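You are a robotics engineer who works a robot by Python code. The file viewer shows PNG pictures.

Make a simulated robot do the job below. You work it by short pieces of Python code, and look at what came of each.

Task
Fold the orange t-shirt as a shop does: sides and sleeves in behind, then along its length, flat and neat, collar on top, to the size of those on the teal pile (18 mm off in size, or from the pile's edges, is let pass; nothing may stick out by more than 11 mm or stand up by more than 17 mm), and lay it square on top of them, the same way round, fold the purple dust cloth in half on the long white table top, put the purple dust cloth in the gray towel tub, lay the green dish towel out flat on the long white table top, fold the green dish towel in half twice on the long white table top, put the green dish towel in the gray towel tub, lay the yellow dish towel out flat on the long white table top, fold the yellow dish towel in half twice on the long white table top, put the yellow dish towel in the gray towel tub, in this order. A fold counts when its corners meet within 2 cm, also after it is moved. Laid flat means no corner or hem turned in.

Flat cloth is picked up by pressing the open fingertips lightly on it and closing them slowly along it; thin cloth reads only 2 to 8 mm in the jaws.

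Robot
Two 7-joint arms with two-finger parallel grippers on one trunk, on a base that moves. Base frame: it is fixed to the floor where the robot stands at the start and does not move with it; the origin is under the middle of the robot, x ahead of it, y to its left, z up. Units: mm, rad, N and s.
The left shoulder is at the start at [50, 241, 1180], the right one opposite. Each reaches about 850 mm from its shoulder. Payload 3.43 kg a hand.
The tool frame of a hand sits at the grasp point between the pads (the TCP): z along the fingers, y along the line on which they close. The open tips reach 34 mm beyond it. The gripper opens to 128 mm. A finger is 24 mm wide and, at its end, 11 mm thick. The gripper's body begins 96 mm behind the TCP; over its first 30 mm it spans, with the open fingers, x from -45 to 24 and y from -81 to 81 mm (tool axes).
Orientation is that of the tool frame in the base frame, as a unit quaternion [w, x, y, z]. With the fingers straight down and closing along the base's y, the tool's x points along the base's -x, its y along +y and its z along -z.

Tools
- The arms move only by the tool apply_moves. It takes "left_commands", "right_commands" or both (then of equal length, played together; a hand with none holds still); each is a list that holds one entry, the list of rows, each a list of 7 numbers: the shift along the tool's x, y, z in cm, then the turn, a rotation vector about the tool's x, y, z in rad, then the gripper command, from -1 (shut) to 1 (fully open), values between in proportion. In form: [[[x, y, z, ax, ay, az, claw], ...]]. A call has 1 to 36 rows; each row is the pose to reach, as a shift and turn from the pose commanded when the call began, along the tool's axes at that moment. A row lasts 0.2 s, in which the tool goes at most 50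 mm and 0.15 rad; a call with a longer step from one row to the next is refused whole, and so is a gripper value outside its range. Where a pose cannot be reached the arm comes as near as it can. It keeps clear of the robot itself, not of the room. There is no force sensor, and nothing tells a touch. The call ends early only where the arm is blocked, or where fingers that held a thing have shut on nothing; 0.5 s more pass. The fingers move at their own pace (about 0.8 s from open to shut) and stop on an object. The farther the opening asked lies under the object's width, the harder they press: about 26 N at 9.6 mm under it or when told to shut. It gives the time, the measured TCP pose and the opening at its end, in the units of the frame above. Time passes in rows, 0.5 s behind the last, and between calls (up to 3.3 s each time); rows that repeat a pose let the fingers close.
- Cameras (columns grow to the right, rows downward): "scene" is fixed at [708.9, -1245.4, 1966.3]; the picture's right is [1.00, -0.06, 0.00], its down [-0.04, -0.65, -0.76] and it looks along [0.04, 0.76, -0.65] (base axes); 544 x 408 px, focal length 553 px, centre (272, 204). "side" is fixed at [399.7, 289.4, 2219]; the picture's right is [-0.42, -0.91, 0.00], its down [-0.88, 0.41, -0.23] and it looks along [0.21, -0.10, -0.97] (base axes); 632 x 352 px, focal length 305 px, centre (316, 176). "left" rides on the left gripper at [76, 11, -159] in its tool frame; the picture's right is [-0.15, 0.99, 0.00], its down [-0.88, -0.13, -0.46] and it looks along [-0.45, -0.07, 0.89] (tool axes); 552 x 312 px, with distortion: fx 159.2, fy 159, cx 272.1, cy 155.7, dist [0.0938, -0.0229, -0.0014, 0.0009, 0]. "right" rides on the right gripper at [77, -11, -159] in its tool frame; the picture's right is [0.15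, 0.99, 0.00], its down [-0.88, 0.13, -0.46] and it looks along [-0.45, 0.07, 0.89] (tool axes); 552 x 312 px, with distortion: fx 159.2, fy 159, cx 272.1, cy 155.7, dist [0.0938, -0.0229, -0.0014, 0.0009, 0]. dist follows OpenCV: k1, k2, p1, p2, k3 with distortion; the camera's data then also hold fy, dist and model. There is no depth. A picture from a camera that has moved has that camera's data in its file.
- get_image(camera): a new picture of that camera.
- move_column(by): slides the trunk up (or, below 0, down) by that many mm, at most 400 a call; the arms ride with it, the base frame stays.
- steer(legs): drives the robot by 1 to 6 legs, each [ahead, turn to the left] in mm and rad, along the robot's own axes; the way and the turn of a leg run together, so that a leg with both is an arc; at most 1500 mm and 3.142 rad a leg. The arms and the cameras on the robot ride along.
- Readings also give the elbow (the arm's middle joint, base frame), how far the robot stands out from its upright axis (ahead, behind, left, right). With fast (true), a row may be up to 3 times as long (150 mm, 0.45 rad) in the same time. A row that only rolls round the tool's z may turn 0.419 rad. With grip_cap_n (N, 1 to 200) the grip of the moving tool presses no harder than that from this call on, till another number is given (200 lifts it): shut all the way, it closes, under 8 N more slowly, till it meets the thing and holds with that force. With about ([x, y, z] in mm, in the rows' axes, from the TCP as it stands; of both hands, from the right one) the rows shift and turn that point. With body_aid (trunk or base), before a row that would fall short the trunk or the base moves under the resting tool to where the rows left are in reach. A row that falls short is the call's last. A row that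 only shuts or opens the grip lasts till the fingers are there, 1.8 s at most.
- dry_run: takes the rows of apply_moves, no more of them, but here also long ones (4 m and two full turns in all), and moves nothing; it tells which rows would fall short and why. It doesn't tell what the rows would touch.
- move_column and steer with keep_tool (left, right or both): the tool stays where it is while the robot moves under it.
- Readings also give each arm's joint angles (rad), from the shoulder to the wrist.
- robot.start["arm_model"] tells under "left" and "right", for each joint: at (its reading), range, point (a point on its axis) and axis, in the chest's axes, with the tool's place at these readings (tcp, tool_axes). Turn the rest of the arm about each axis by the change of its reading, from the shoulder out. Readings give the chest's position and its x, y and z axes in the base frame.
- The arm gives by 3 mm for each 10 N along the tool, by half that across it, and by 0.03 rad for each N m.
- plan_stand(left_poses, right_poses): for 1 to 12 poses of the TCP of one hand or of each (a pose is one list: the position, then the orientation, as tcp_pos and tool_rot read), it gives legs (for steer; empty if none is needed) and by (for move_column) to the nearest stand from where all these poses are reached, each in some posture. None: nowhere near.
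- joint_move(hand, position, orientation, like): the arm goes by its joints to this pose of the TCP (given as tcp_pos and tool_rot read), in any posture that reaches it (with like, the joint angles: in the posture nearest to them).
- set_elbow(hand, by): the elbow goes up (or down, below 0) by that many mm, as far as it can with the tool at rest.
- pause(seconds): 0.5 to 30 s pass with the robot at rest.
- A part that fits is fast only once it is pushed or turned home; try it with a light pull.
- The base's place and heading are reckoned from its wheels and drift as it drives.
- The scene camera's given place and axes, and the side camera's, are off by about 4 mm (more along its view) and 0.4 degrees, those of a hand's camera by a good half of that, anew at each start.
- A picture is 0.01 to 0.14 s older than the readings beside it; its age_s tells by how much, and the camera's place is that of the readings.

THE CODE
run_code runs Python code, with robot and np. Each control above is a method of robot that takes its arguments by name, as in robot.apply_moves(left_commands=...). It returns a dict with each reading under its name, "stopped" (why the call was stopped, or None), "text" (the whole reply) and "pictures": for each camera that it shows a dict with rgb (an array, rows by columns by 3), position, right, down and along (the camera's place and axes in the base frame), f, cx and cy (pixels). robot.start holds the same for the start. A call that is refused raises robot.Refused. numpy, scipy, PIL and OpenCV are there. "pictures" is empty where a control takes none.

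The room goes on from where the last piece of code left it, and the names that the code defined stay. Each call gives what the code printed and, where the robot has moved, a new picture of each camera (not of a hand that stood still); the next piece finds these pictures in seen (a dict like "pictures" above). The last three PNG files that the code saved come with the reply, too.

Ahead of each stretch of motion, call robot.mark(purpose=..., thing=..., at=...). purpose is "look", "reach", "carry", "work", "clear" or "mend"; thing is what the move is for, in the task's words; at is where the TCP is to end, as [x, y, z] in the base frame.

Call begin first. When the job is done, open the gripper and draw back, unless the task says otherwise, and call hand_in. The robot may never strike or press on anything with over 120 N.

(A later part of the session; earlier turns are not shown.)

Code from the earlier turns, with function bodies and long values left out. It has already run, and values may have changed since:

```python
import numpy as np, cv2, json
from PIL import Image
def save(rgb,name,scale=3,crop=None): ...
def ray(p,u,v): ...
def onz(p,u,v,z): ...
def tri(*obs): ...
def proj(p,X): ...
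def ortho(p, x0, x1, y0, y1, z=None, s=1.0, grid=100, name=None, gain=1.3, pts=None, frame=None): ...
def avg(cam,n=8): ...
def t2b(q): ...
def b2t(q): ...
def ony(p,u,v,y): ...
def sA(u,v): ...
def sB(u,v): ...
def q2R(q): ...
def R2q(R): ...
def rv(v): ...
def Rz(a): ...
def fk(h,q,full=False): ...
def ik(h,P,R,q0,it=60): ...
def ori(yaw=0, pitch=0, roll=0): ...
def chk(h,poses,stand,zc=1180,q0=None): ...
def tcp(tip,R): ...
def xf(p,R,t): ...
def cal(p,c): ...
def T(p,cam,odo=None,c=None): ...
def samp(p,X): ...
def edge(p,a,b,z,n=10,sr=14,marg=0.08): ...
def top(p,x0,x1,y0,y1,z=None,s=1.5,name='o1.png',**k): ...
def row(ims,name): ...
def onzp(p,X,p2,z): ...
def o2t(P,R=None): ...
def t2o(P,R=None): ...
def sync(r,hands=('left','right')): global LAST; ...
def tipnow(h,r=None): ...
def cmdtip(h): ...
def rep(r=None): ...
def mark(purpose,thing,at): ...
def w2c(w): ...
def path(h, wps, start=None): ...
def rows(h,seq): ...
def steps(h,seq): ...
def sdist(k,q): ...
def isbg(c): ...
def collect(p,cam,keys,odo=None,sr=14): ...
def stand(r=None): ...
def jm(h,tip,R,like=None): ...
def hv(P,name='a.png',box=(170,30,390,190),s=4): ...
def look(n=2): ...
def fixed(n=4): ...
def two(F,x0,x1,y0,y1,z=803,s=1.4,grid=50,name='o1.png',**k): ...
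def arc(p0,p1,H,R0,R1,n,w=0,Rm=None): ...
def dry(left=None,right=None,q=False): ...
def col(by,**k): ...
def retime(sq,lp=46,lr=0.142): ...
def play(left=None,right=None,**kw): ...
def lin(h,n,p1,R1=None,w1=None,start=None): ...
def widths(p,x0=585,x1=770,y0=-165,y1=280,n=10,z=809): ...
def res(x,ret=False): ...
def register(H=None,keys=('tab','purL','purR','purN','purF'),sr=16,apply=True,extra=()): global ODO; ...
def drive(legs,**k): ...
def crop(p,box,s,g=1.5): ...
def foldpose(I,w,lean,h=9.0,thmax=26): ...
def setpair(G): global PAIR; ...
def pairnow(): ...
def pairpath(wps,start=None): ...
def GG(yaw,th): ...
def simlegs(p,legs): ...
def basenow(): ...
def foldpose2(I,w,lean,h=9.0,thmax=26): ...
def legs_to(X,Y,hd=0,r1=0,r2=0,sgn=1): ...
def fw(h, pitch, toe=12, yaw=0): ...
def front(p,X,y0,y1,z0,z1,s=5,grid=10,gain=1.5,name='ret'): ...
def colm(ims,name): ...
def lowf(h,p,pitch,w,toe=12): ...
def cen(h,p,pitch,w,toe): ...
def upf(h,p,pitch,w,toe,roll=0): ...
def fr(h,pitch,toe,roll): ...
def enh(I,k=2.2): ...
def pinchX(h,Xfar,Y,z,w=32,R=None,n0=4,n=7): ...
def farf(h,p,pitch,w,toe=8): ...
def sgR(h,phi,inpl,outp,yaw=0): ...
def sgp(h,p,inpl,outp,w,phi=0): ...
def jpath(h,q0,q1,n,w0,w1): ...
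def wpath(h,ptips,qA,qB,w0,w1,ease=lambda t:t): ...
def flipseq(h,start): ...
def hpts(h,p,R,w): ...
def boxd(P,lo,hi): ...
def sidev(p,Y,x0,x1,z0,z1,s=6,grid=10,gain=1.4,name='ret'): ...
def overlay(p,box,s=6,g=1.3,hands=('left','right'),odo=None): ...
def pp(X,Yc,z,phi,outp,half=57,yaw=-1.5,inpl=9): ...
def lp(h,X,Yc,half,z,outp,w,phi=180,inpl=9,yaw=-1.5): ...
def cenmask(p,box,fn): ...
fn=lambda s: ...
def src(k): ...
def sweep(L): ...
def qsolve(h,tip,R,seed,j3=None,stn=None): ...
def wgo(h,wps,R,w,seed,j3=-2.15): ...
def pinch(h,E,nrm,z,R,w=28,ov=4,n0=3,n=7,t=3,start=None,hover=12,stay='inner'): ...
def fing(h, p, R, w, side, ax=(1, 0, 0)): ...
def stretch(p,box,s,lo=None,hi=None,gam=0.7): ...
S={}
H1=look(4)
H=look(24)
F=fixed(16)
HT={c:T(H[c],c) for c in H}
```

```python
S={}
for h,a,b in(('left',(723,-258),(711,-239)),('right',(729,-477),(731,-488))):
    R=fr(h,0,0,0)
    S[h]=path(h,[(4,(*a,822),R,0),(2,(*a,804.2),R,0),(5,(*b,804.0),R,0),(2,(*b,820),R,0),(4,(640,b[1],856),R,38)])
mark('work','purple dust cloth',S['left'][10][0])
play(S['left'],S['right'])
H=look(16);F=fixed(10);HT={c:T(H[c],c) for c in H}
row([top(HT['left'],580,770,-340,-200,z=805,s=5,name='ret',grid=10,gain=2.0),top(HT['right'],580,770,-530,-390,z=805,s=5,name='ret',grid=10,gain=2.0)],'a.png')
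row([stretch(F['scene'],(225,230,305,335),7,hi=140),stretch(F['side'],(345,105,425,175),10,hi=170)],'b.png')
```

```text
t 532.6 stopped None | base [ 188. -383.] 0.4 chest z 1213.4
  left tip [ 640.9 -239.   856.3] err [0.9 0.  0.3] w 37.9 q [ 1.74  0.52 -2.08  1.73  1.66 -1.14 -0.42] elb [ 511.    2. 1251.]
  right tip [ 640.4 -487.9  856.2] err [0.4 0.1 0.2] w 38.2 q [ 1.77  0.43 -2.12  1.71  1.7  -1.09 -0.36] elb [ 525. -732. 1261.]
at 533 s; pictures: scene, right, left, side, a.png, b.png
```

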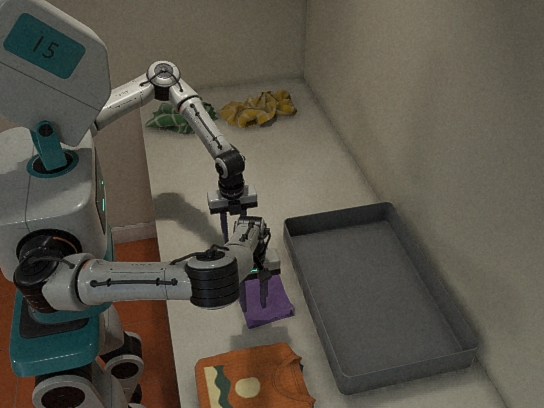

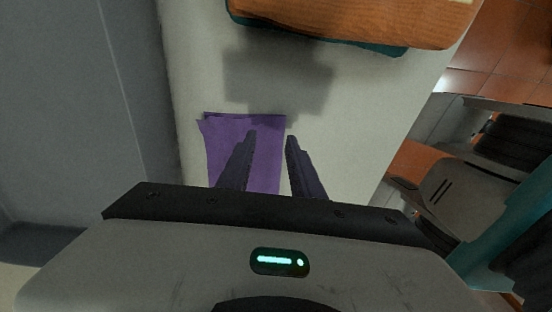

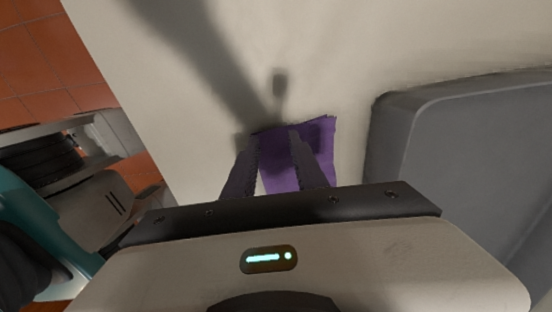

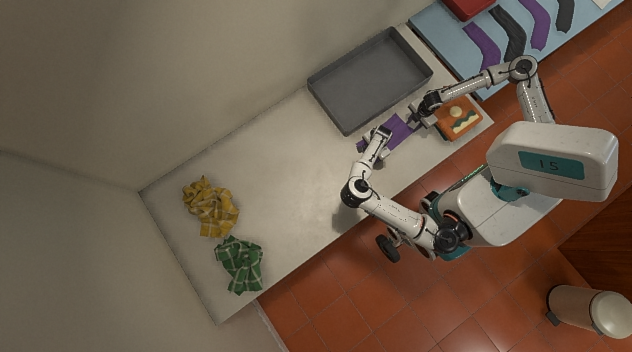

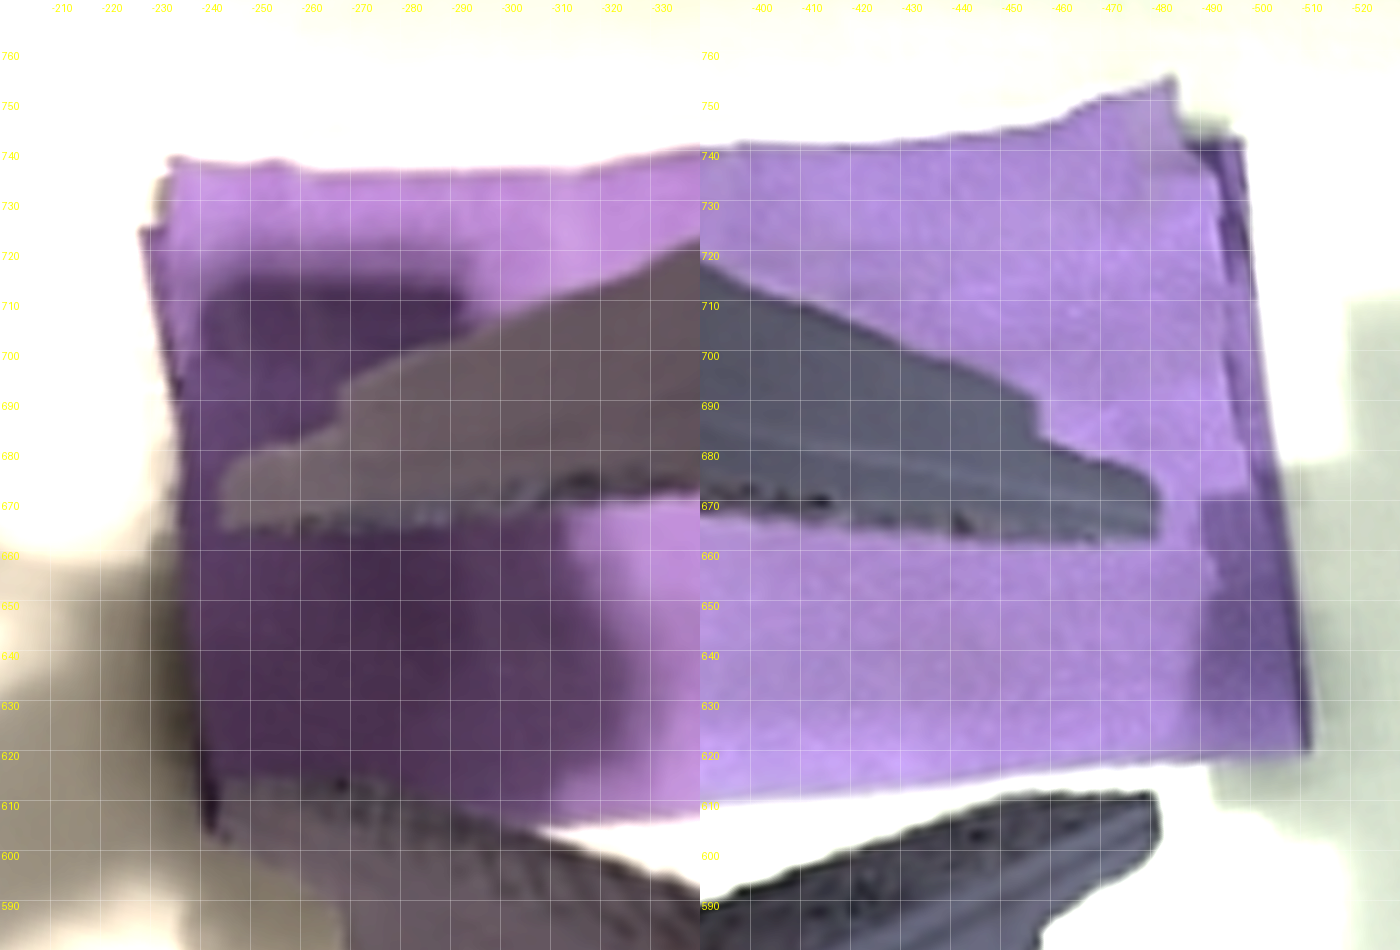

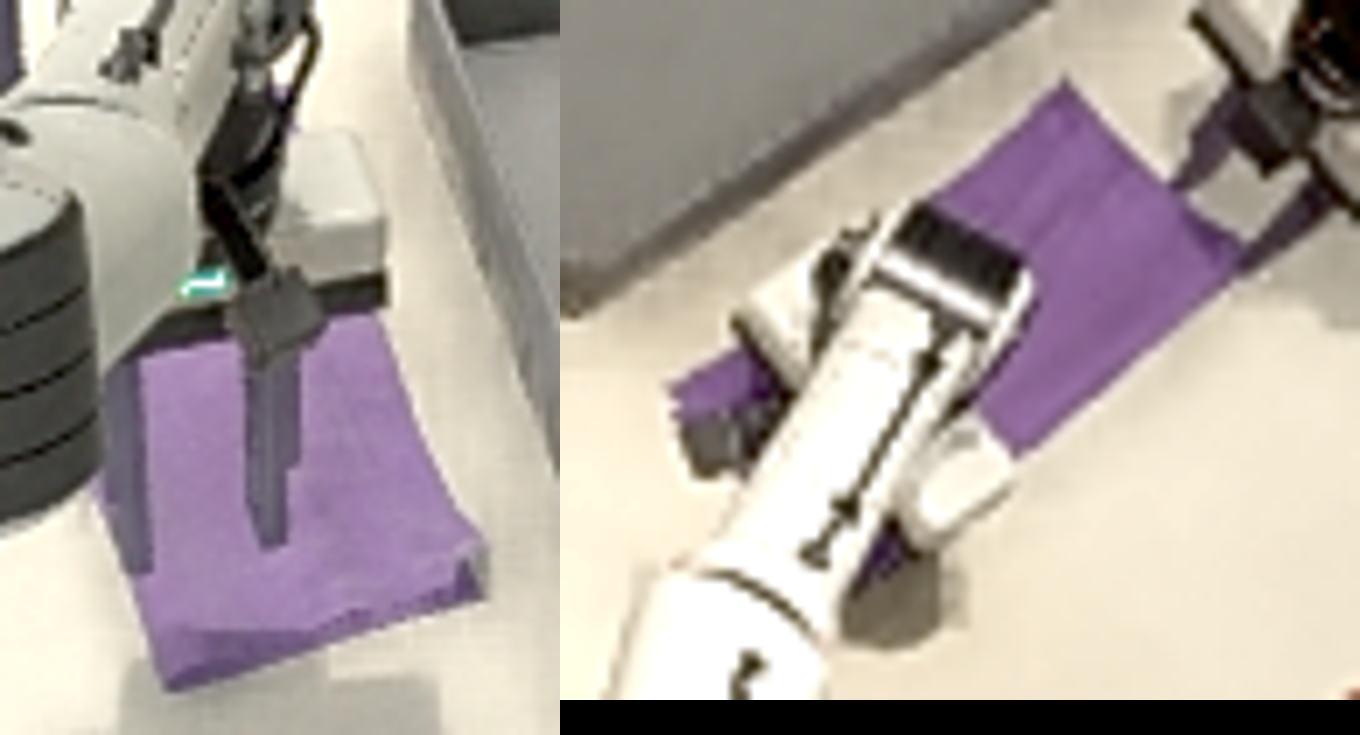

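```python
u,v=proj(HT['right'],np.array([755,-485,805.]))
print(tri((HT['right'],u,v),(F['scene'],294.3,307.9)),tri((HT['right'],u,v),(F['side'],395.5,112.5)))
u,v=proj(HT['right'],np.array([742,-499,805.]))
print(tri((HT['right'],u,v),(F['scene'],294.3,315.6)))
row([stretch(F['scene'],(275,295,300,325),28,hi=140),stretch(H['right'],(190,105,225,135),28,hi=130)],'b.png')
```

```text
(array([ 744.876, -492.992,  831.604]), [1.4, 1.4]) (array([ 750.874, -489.349,  817.736]), [1.3, 1.3])
(array([ 743.241, -498.827,  807.188]), [2.0, 2.0])
at 533 s; pictures: b.png
```

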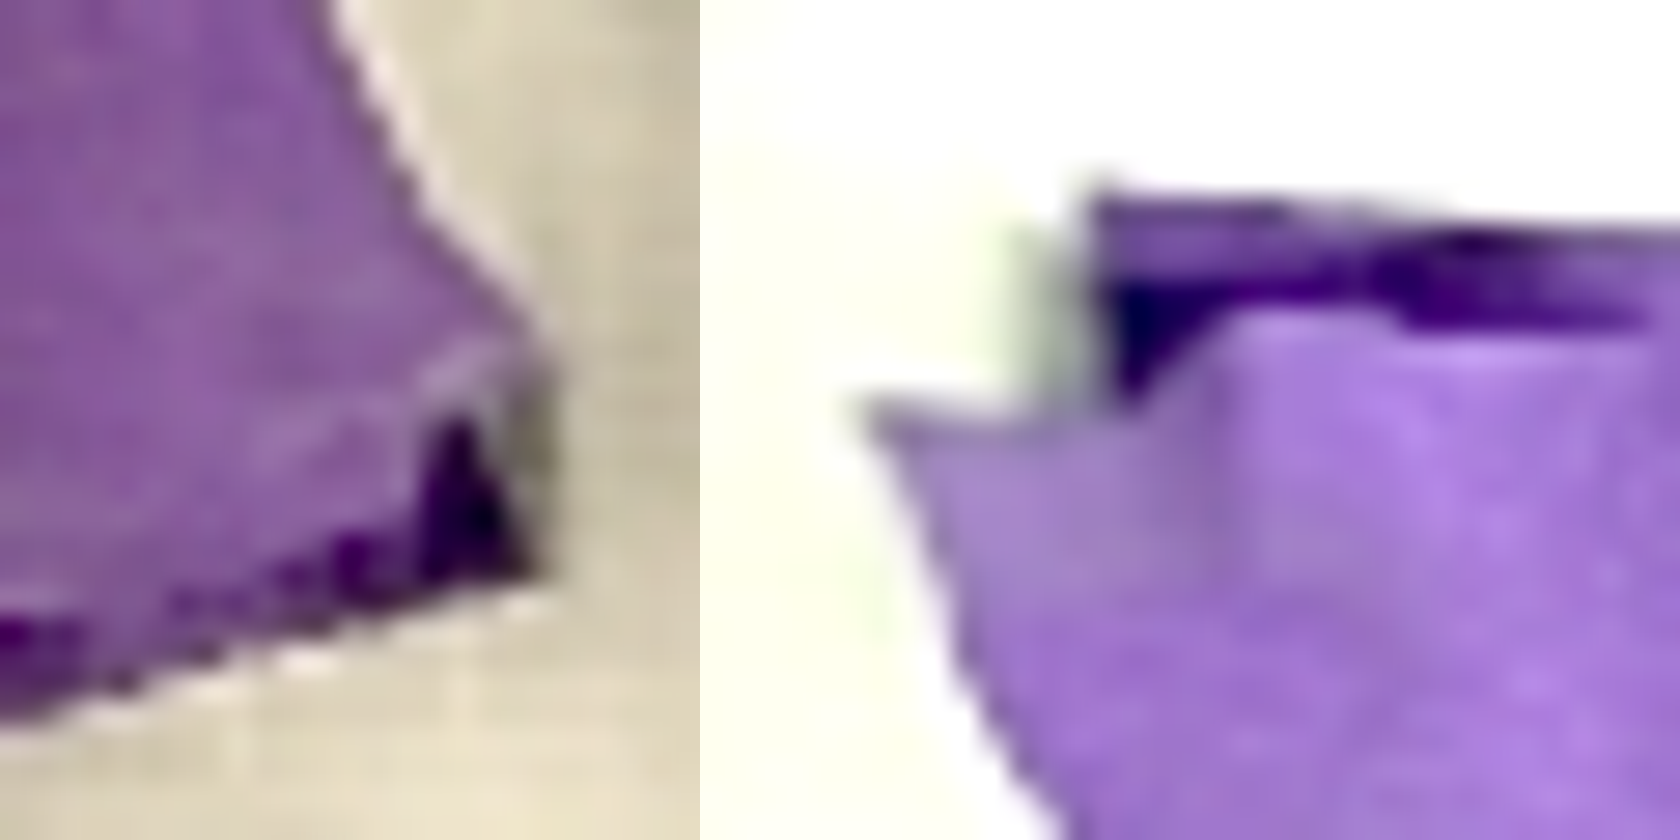

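```python
S={}
for h,b in(('left',(726,-243)),('right',(741,-486))):
    R=fr(h,0,0,0)
    S[h]=path(h,[(4,(b[0]-24,b[1],832),R,0),(3,(b[0]-3,b[1],808),R,0),(2,(*b,799.5),R,0),(2,None,None,0),(2,(*b,822),R,0),(4,(652,b[1]+(-12 if h=='left' else 0),845),R,0)])
mark('work','purple dust cloth',S['right'][10][0])
play(S['left'][:11],S['right'][:11]);H1=look(4)
play(S['left'][11:],S['right'][11:])
H=look(16);F=fixed(10);HT={c:T(H[c],c) for c in H}
row([top(HT['left'],580,770,-340,-200,z=805,s=5,name='ret',grid=10,gain=2.0),top(HT['right'],580,770,-530,-390,z=805,s=5,name='ret',grid=10,gain=2.0)],'a.png')
row([stretch(F['scene'],(225,230,305,335),7,hi=140),stretch(F['side'],(345,105,425,175),10,hi=170)],'b.png')
```

```text
t 534.9 stopped None | base [ 188. -383.] 0.4 chest z 1213.5
  left tip [ 726.  -243.7  803. ] err [ 0.  -0.7  3.5] w 0.0 q [ 1.56  0.33 -2.06  1.23  1.74 -1.11 -0.71] elb [ 535.  -53. 1202.]
  right tip [ 740.  -485.8  802.6] err [-1.   0.2  3.1] w 0.0 q [ 1.56  0.23 -2.08  1.11  1.81 -1.11 -0.74] elb [ 544. -673. 1201.]
t 536.6 stopped None | base [ 188. -383.] 0.4 chest z 1214.1
  left tip [ 652.6 -254.9  844.9] err [ 0.6  0.1 -0.1] w 0.0 q [ 1.71  0.45 -2.08  1.65  1.67 -1.12 -0.43] elb [ 521.  -17. 1244.]
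  right tip [ 652.3 -486.4  845. ] err [ 0.3 -0.4  0. ] w 0.0 q [ 1.74  0.4  -2.12  1.64  1.71 -1.08 -0.4 ] elb [ 529. -723. 1254.]
at 537 s; pictures: scene, right, left, side, a.png, b.png
```

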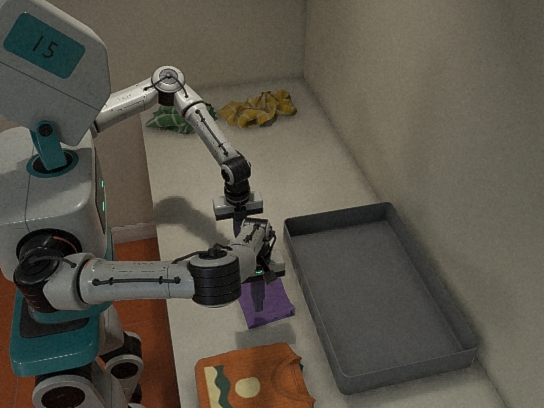

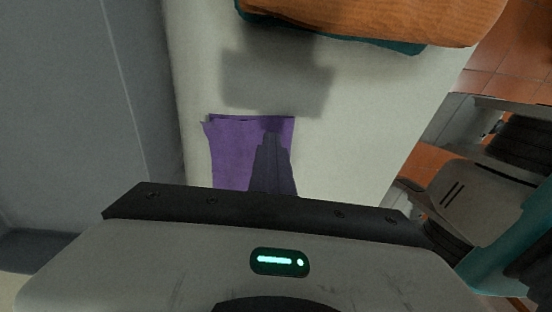

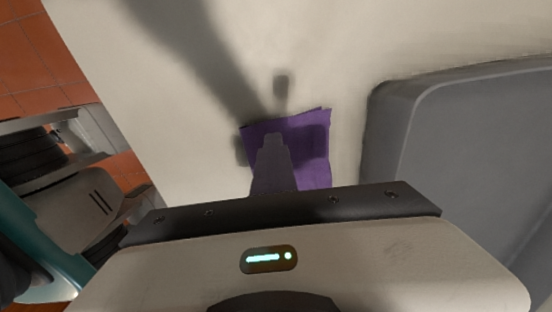

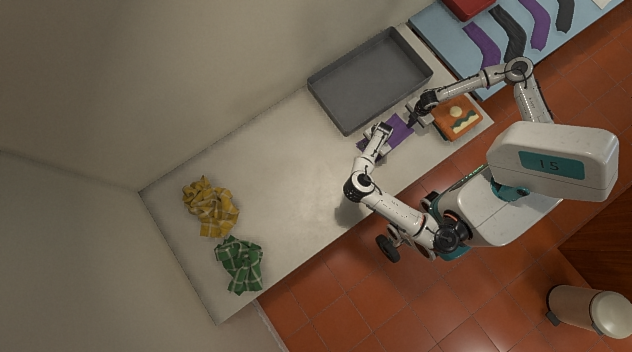

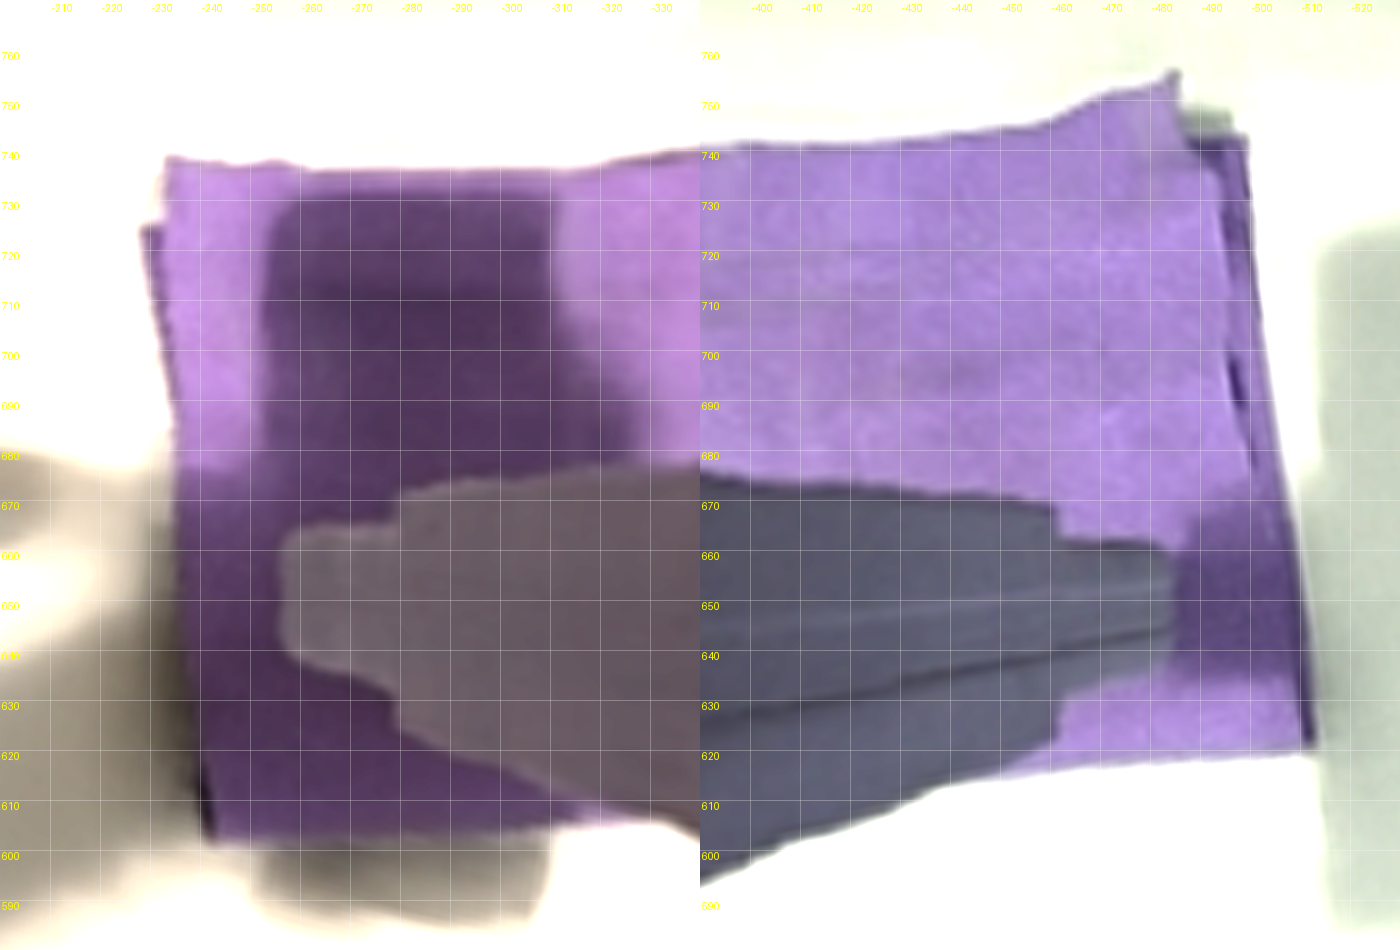

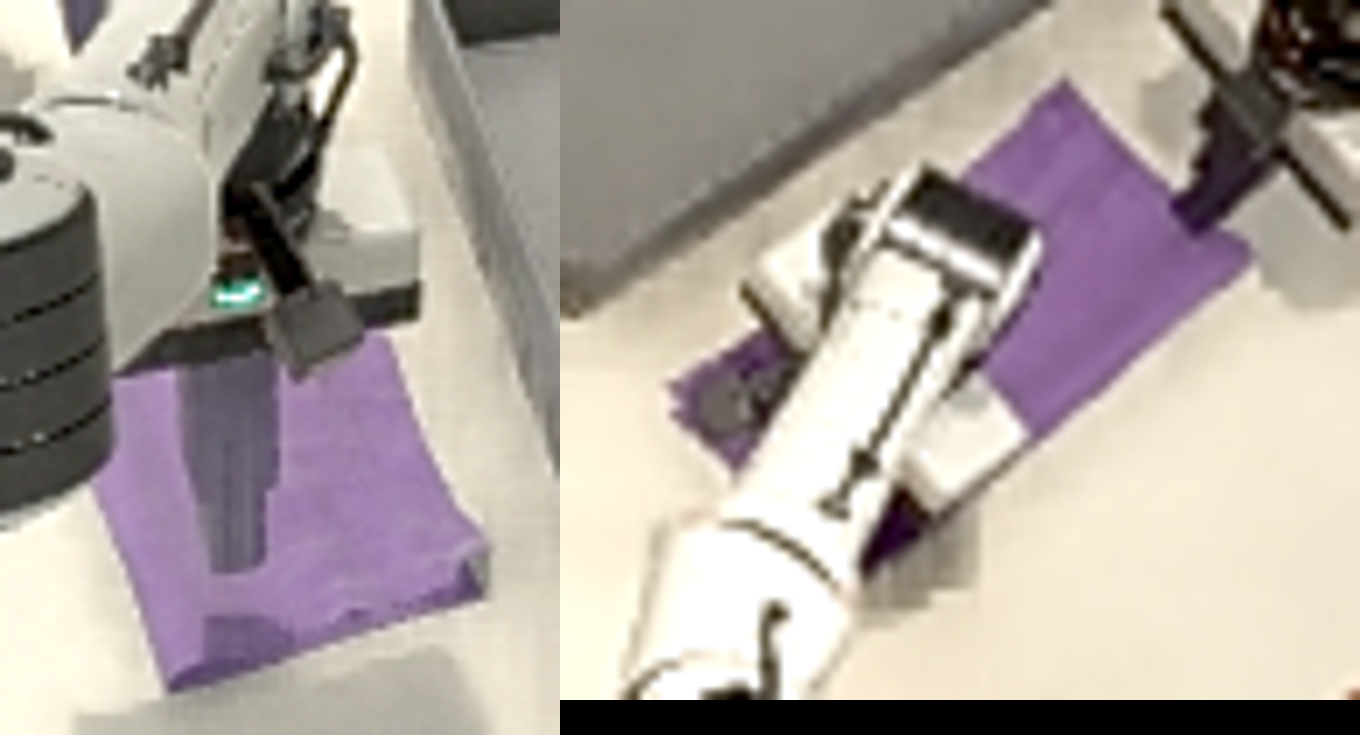

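```python
row([stretch(H1['left'],(235,105,315,165),10,hi=150),stretch(H1['right'],(235,105,315,165),10,hi=130)],'a.png')
row([stretch(F['scene'],(275,295,300,325),24,hi=140),stretch(H['right'],(195,105,230,135),24,hi=130),stretch(F['side'],(385,105,410,135),24,hi=170)],'b.png')
```

```text
at 537 s; pictures: a.png
```

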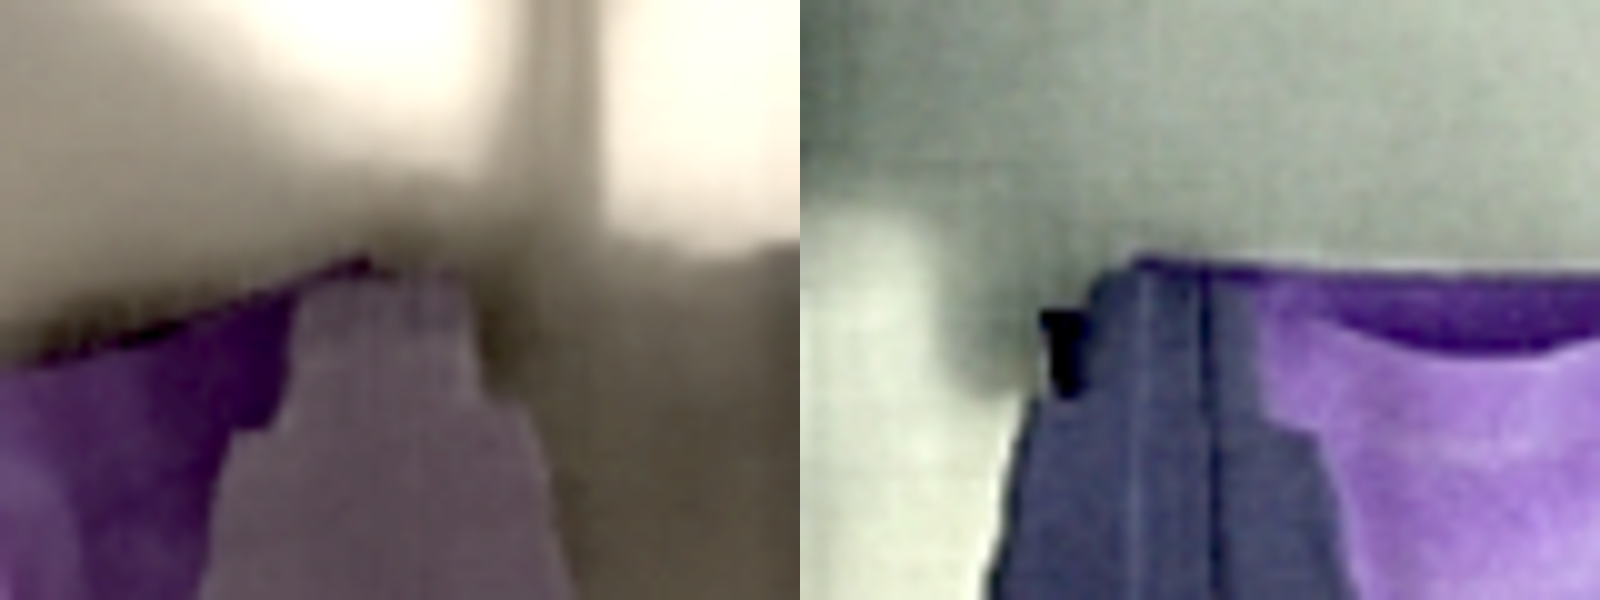

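View /workdir/runs/start0/b.png

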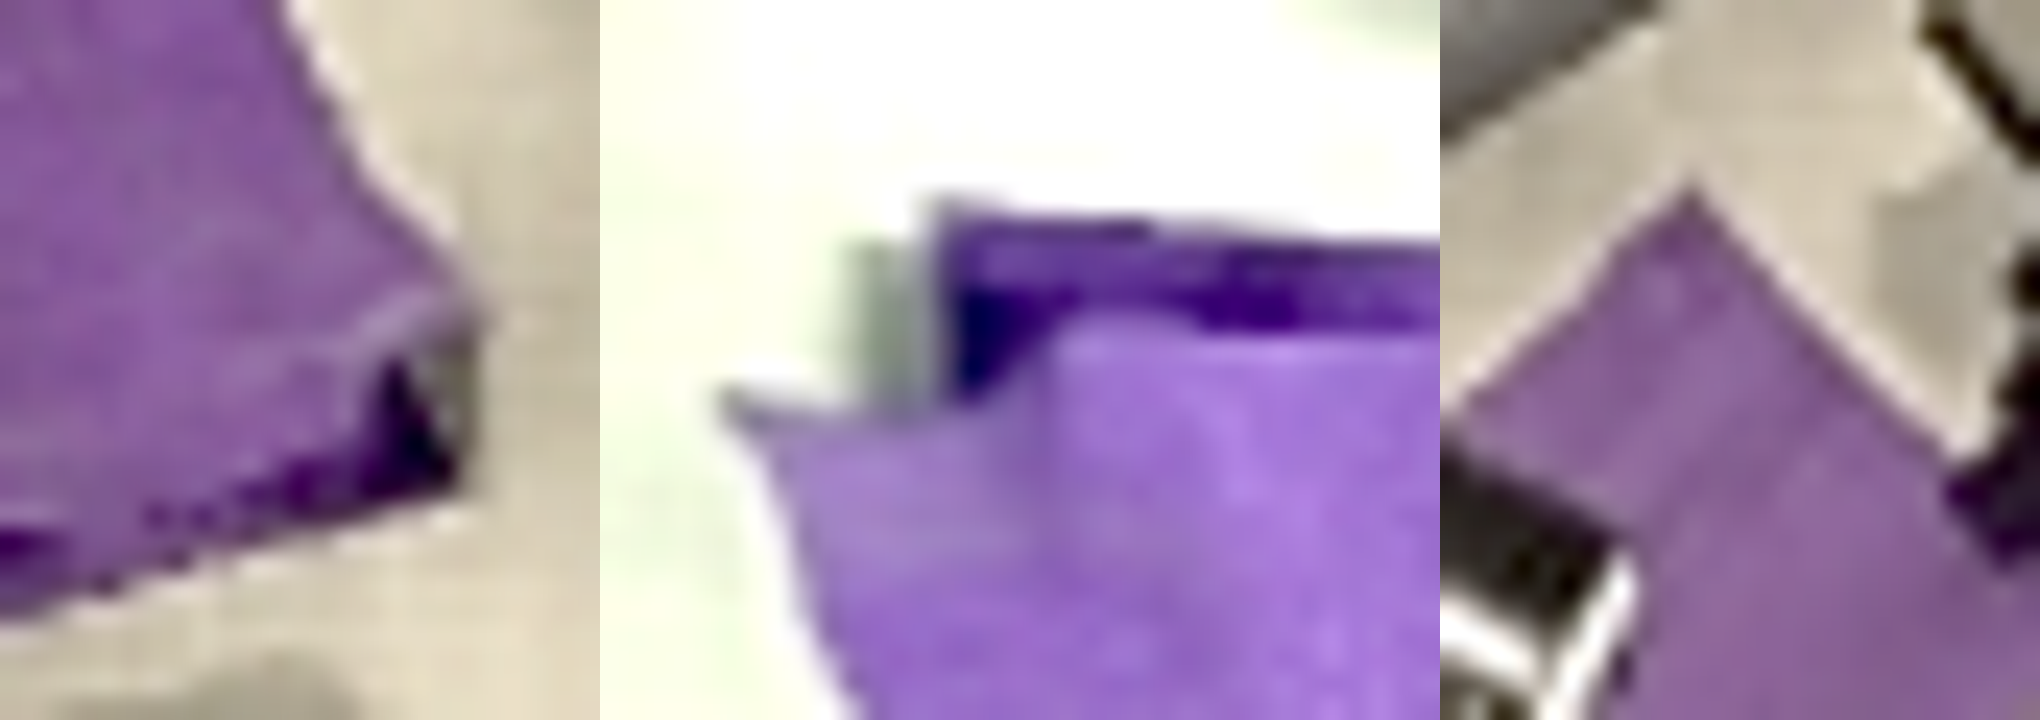

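```python
S={}
for h,a,b in(('left',(654,-258),(636,-256)),('right',(668,-481),(648,-485))):
    R=fr(h,0,0,0)
    S[h]=path(h,[(2,(*a,818),R,0),(2,(*a,803.7),R,0),(5,(*b,803.7),R,0)])
mark('work','purple dust cloth',S['right'][-1][0])
play(S['left'],S['right'])
H=look(12);HT={c:T(H[c],c) for c in H}
row([top(HT['left'],580,770,-340,-200,z=805,s=5,name='ret',grid=10,gain=2.0),top(HT['right'],580,770,-530,-390,z=805,s=5,name='ret',grid=10,gain=2.0)],'a.png')
```

```text
t 538.9 stopped None | base [ 188. -383.] 0.4 chest z 1215.2
  left tip [ 636.4 -255.9  804. ] err [0.4 0.1 0.3] w 0.0 q [ 1.63  0.44 -2.11  1.66  1.58 -1.06 -0.36] elb [ 524.  -20. 1222.]
  right tip [ 647.7 -485.3  803.6] err [-0.3 -0.3 -0.1] w 0.0 q [ 1.66  0.37 -2.16  1.6   1.65 -1.01 -0.38] elb [ 534. -715. 1231.]
at 539 s; pictures: scene, right, left, side, a.png
```

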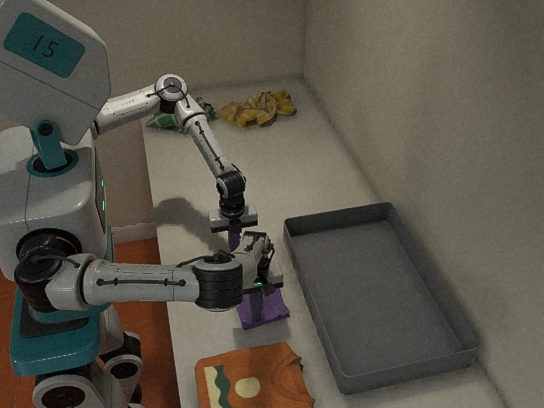

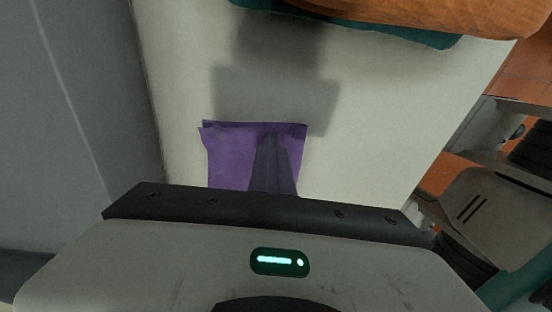

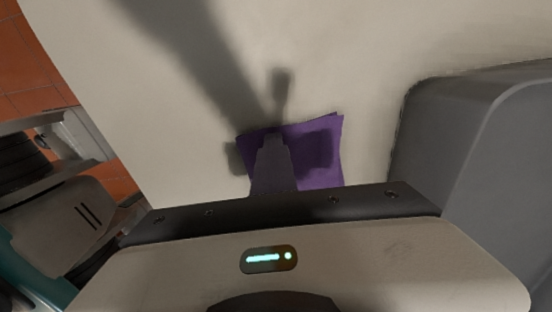

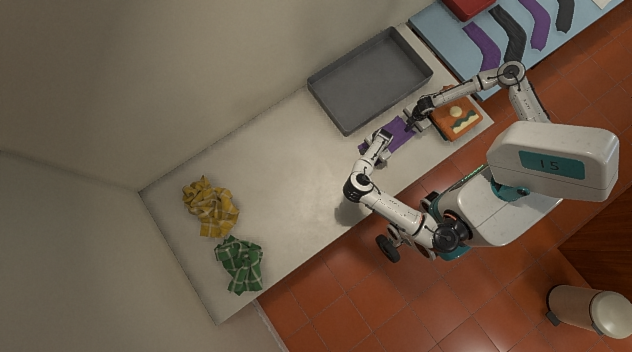

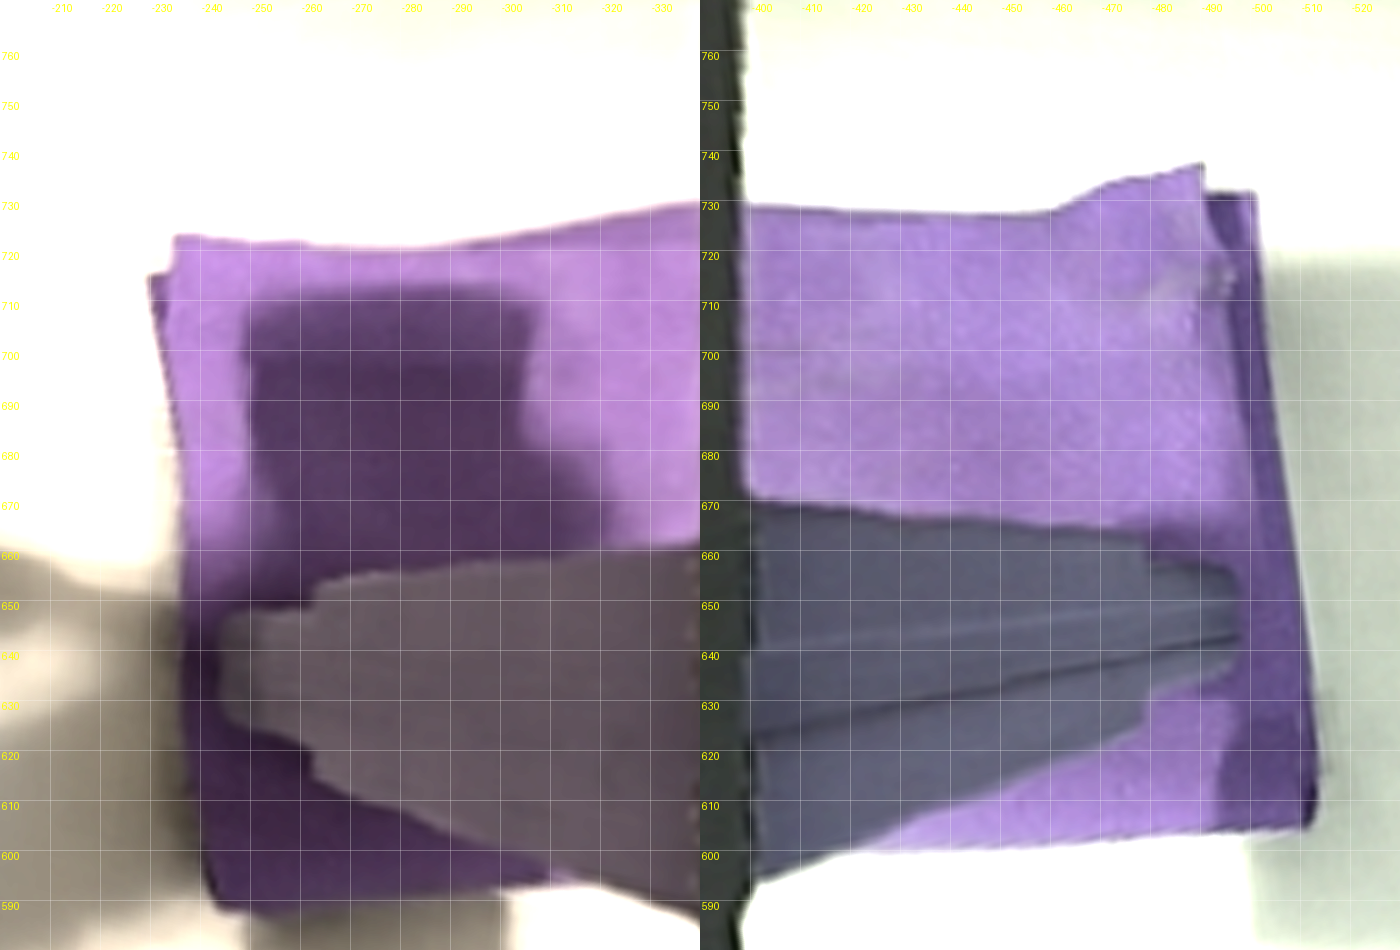

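```python
H1=H;HT1=HT
S={h:path(h,[(2,cmdtip(h)[0]+[0,0,16],None,0),(4,p,None,38)]) for h,p in(('left',(606,-262,846)),('right',(618,-484,846)))}
mark('clear','purple dust cloth',S['right'][-1][0])
play(S['left'],S['right'])
H=look(16);F=fixed(16);HT={c:T(H[c],c) for c in H}
row([top(HT['left'],570,760,-340,-200,z=805,s=5,name='ret',grid=10,gain=2.0),top(HT['right'],570,760,-530,-390,z=805,s=5,name='ret',grid=10,gain=2.0)],'a.png')
row([stretch(F['scene'],(270,295,300,325),22,hi=140),stretch(H['right'],(190,105,225,135),22,hi=130),stretch(F['side'],(385,105,410,135),22,hi=170)],'c.png')
```

```text
t 540.6 stopped None | base [ 188. -383.] 0.4 chest z 1214.7
  left tip [ 606.4 -262.2  846.2] err [ 0.4 -0.2  0.2] w 37.9 q [ 1.74  0.48 -2.1   1.84  1.6  -1.1  -0.26] elb [ 517.   -8. 1252.]
  right tip [ 617.7 -484.4  846.1] err [-0.3 -0.4  0.1] w 37.9 q [ 1.77  0.43 -2.14  1.79  1.65 -1.06 -0.27] elb [ 525. -733. 1260.]
at 541 s; pictures: scene, right, left, side, a.png, c.png
```

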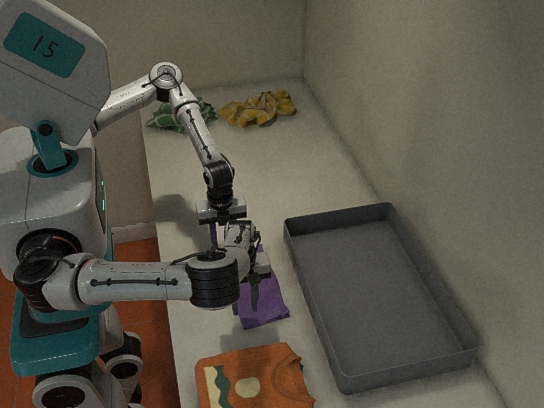

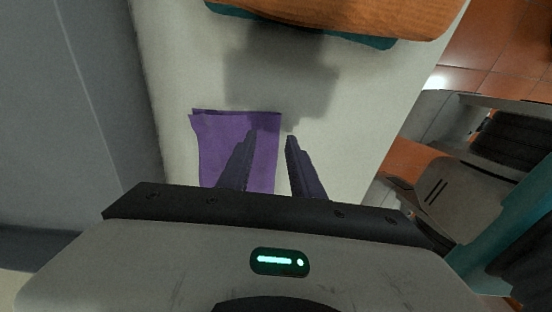

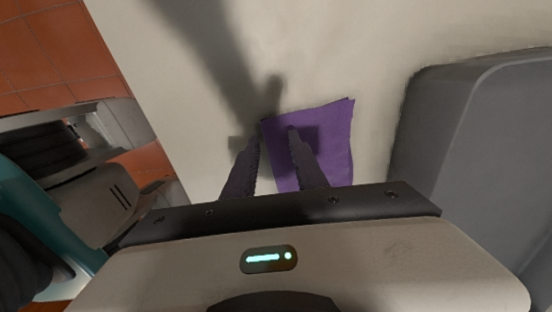

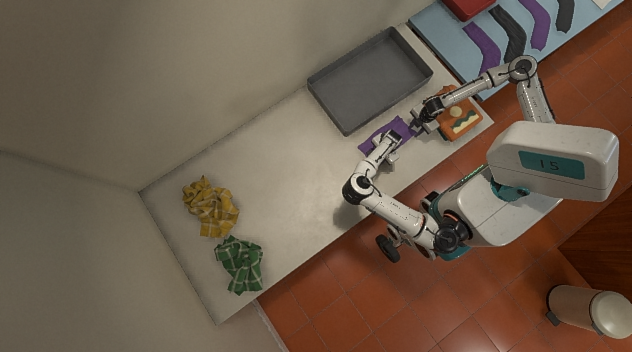

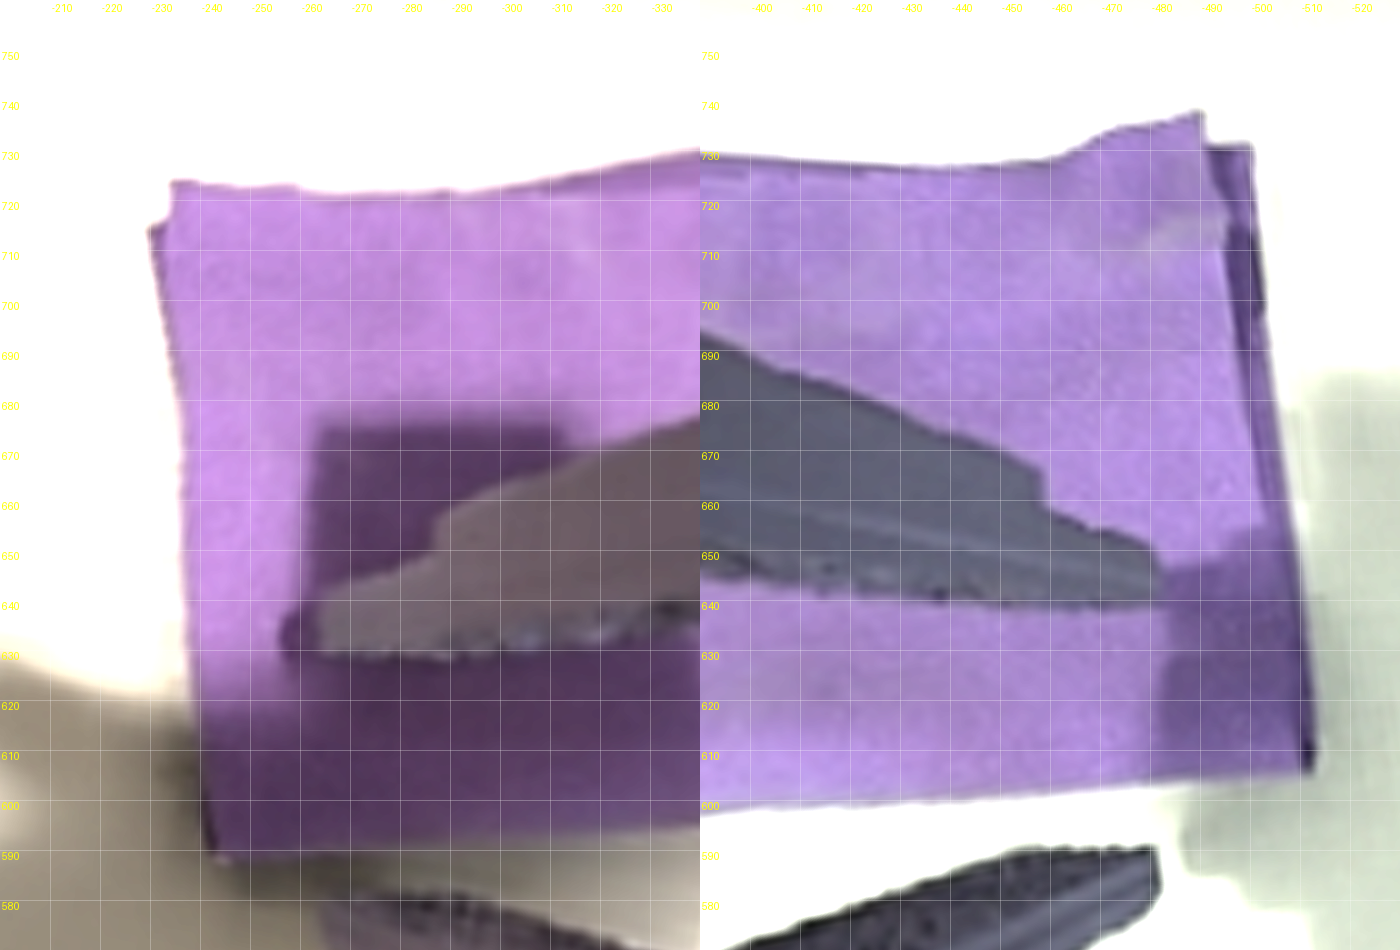

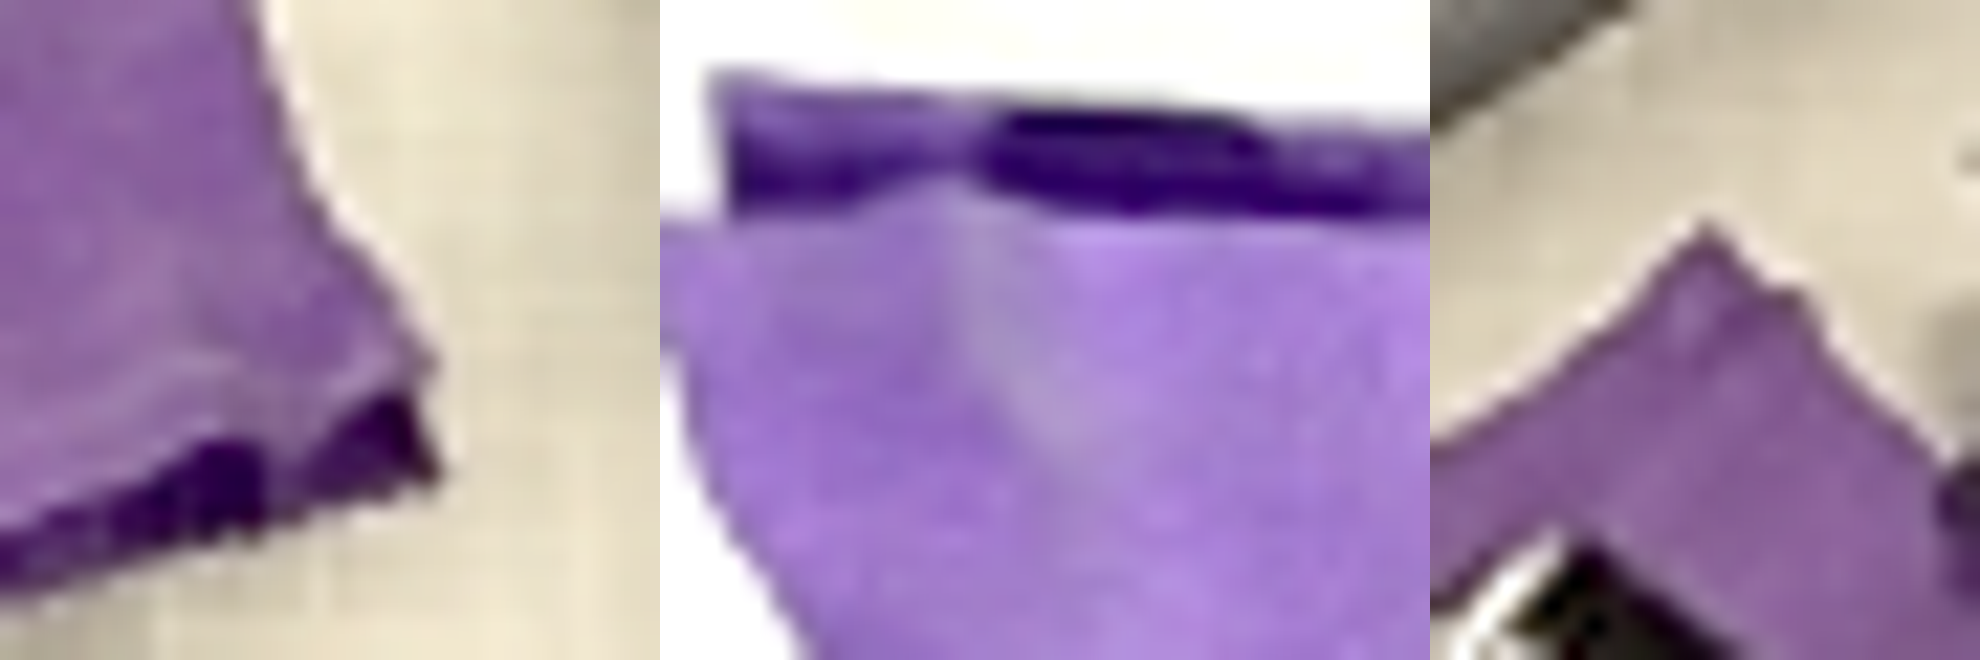

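```python
l,k=pinch('left',(717,-251),(-1,0),801,fr('left',0,0,0),w=38,ov=4,n0=4,n=9,t=4,hover=24)
r_r,k=pinch('right',(731,-480),(-1,0),801,fr('right',0,0,0),w=38,ov=4,n0=4,n=9,t=4,hover=24)
def carry(h,Y,X0,start):
    return path(h,[(4,(X0-8,Y,880),fr(h,5,0,0),0),(4,(X0+40,Y,985),fr(h,20,0,0),0),(4,(835,Y,1000),fr(h,35,0,0),0),(4,(838,Y,895),fr(h,35,0,0),0),(5,(918,Y,815),fr(h,35,0,0),0)],start=start)
print(dry(l+carry('left',-258,677,l[-1]),r_r+carry('right',-487,691,r_r[-1])))
mark('reach','purple dust cloth',l[-1][0])
play(l[:k],r_r[:k],show=False);play(l[k:],r_r[k:])
H=look(6)
row([stretch(H['left'],(215,95,335,175),7,hi=150),stretch(H['right'],(215,95,335,175),7,hi=130)],'a.png')
```

```text
left steps (np.float64(36.6), 0.086) right steps (np.float64(34.8), 0.086) every row is in reach
True
t 544.5 stopped None | base [ 188. -383.] 0.4 chest z 1214.3
  left tip [ 678.7 -251.6  803.1] err [ 1.7 -0.6  1.6] w 8.5 q [ 1.61  0.4  -2.09  1.48  1.66 -1.07 -0.52] elb [ 529.  -33. 1215.]
  right tip [ 691.4 -479.4  802.9] err [0.4 0.6 1.4] w 7.9 q [ 1.62  0.3  -2.12  1.39  1.73 -1.05 -0.54] elb [ 540. -696. 1219.]
at 545 s; pictures: scene, right, left, side, a.png
```

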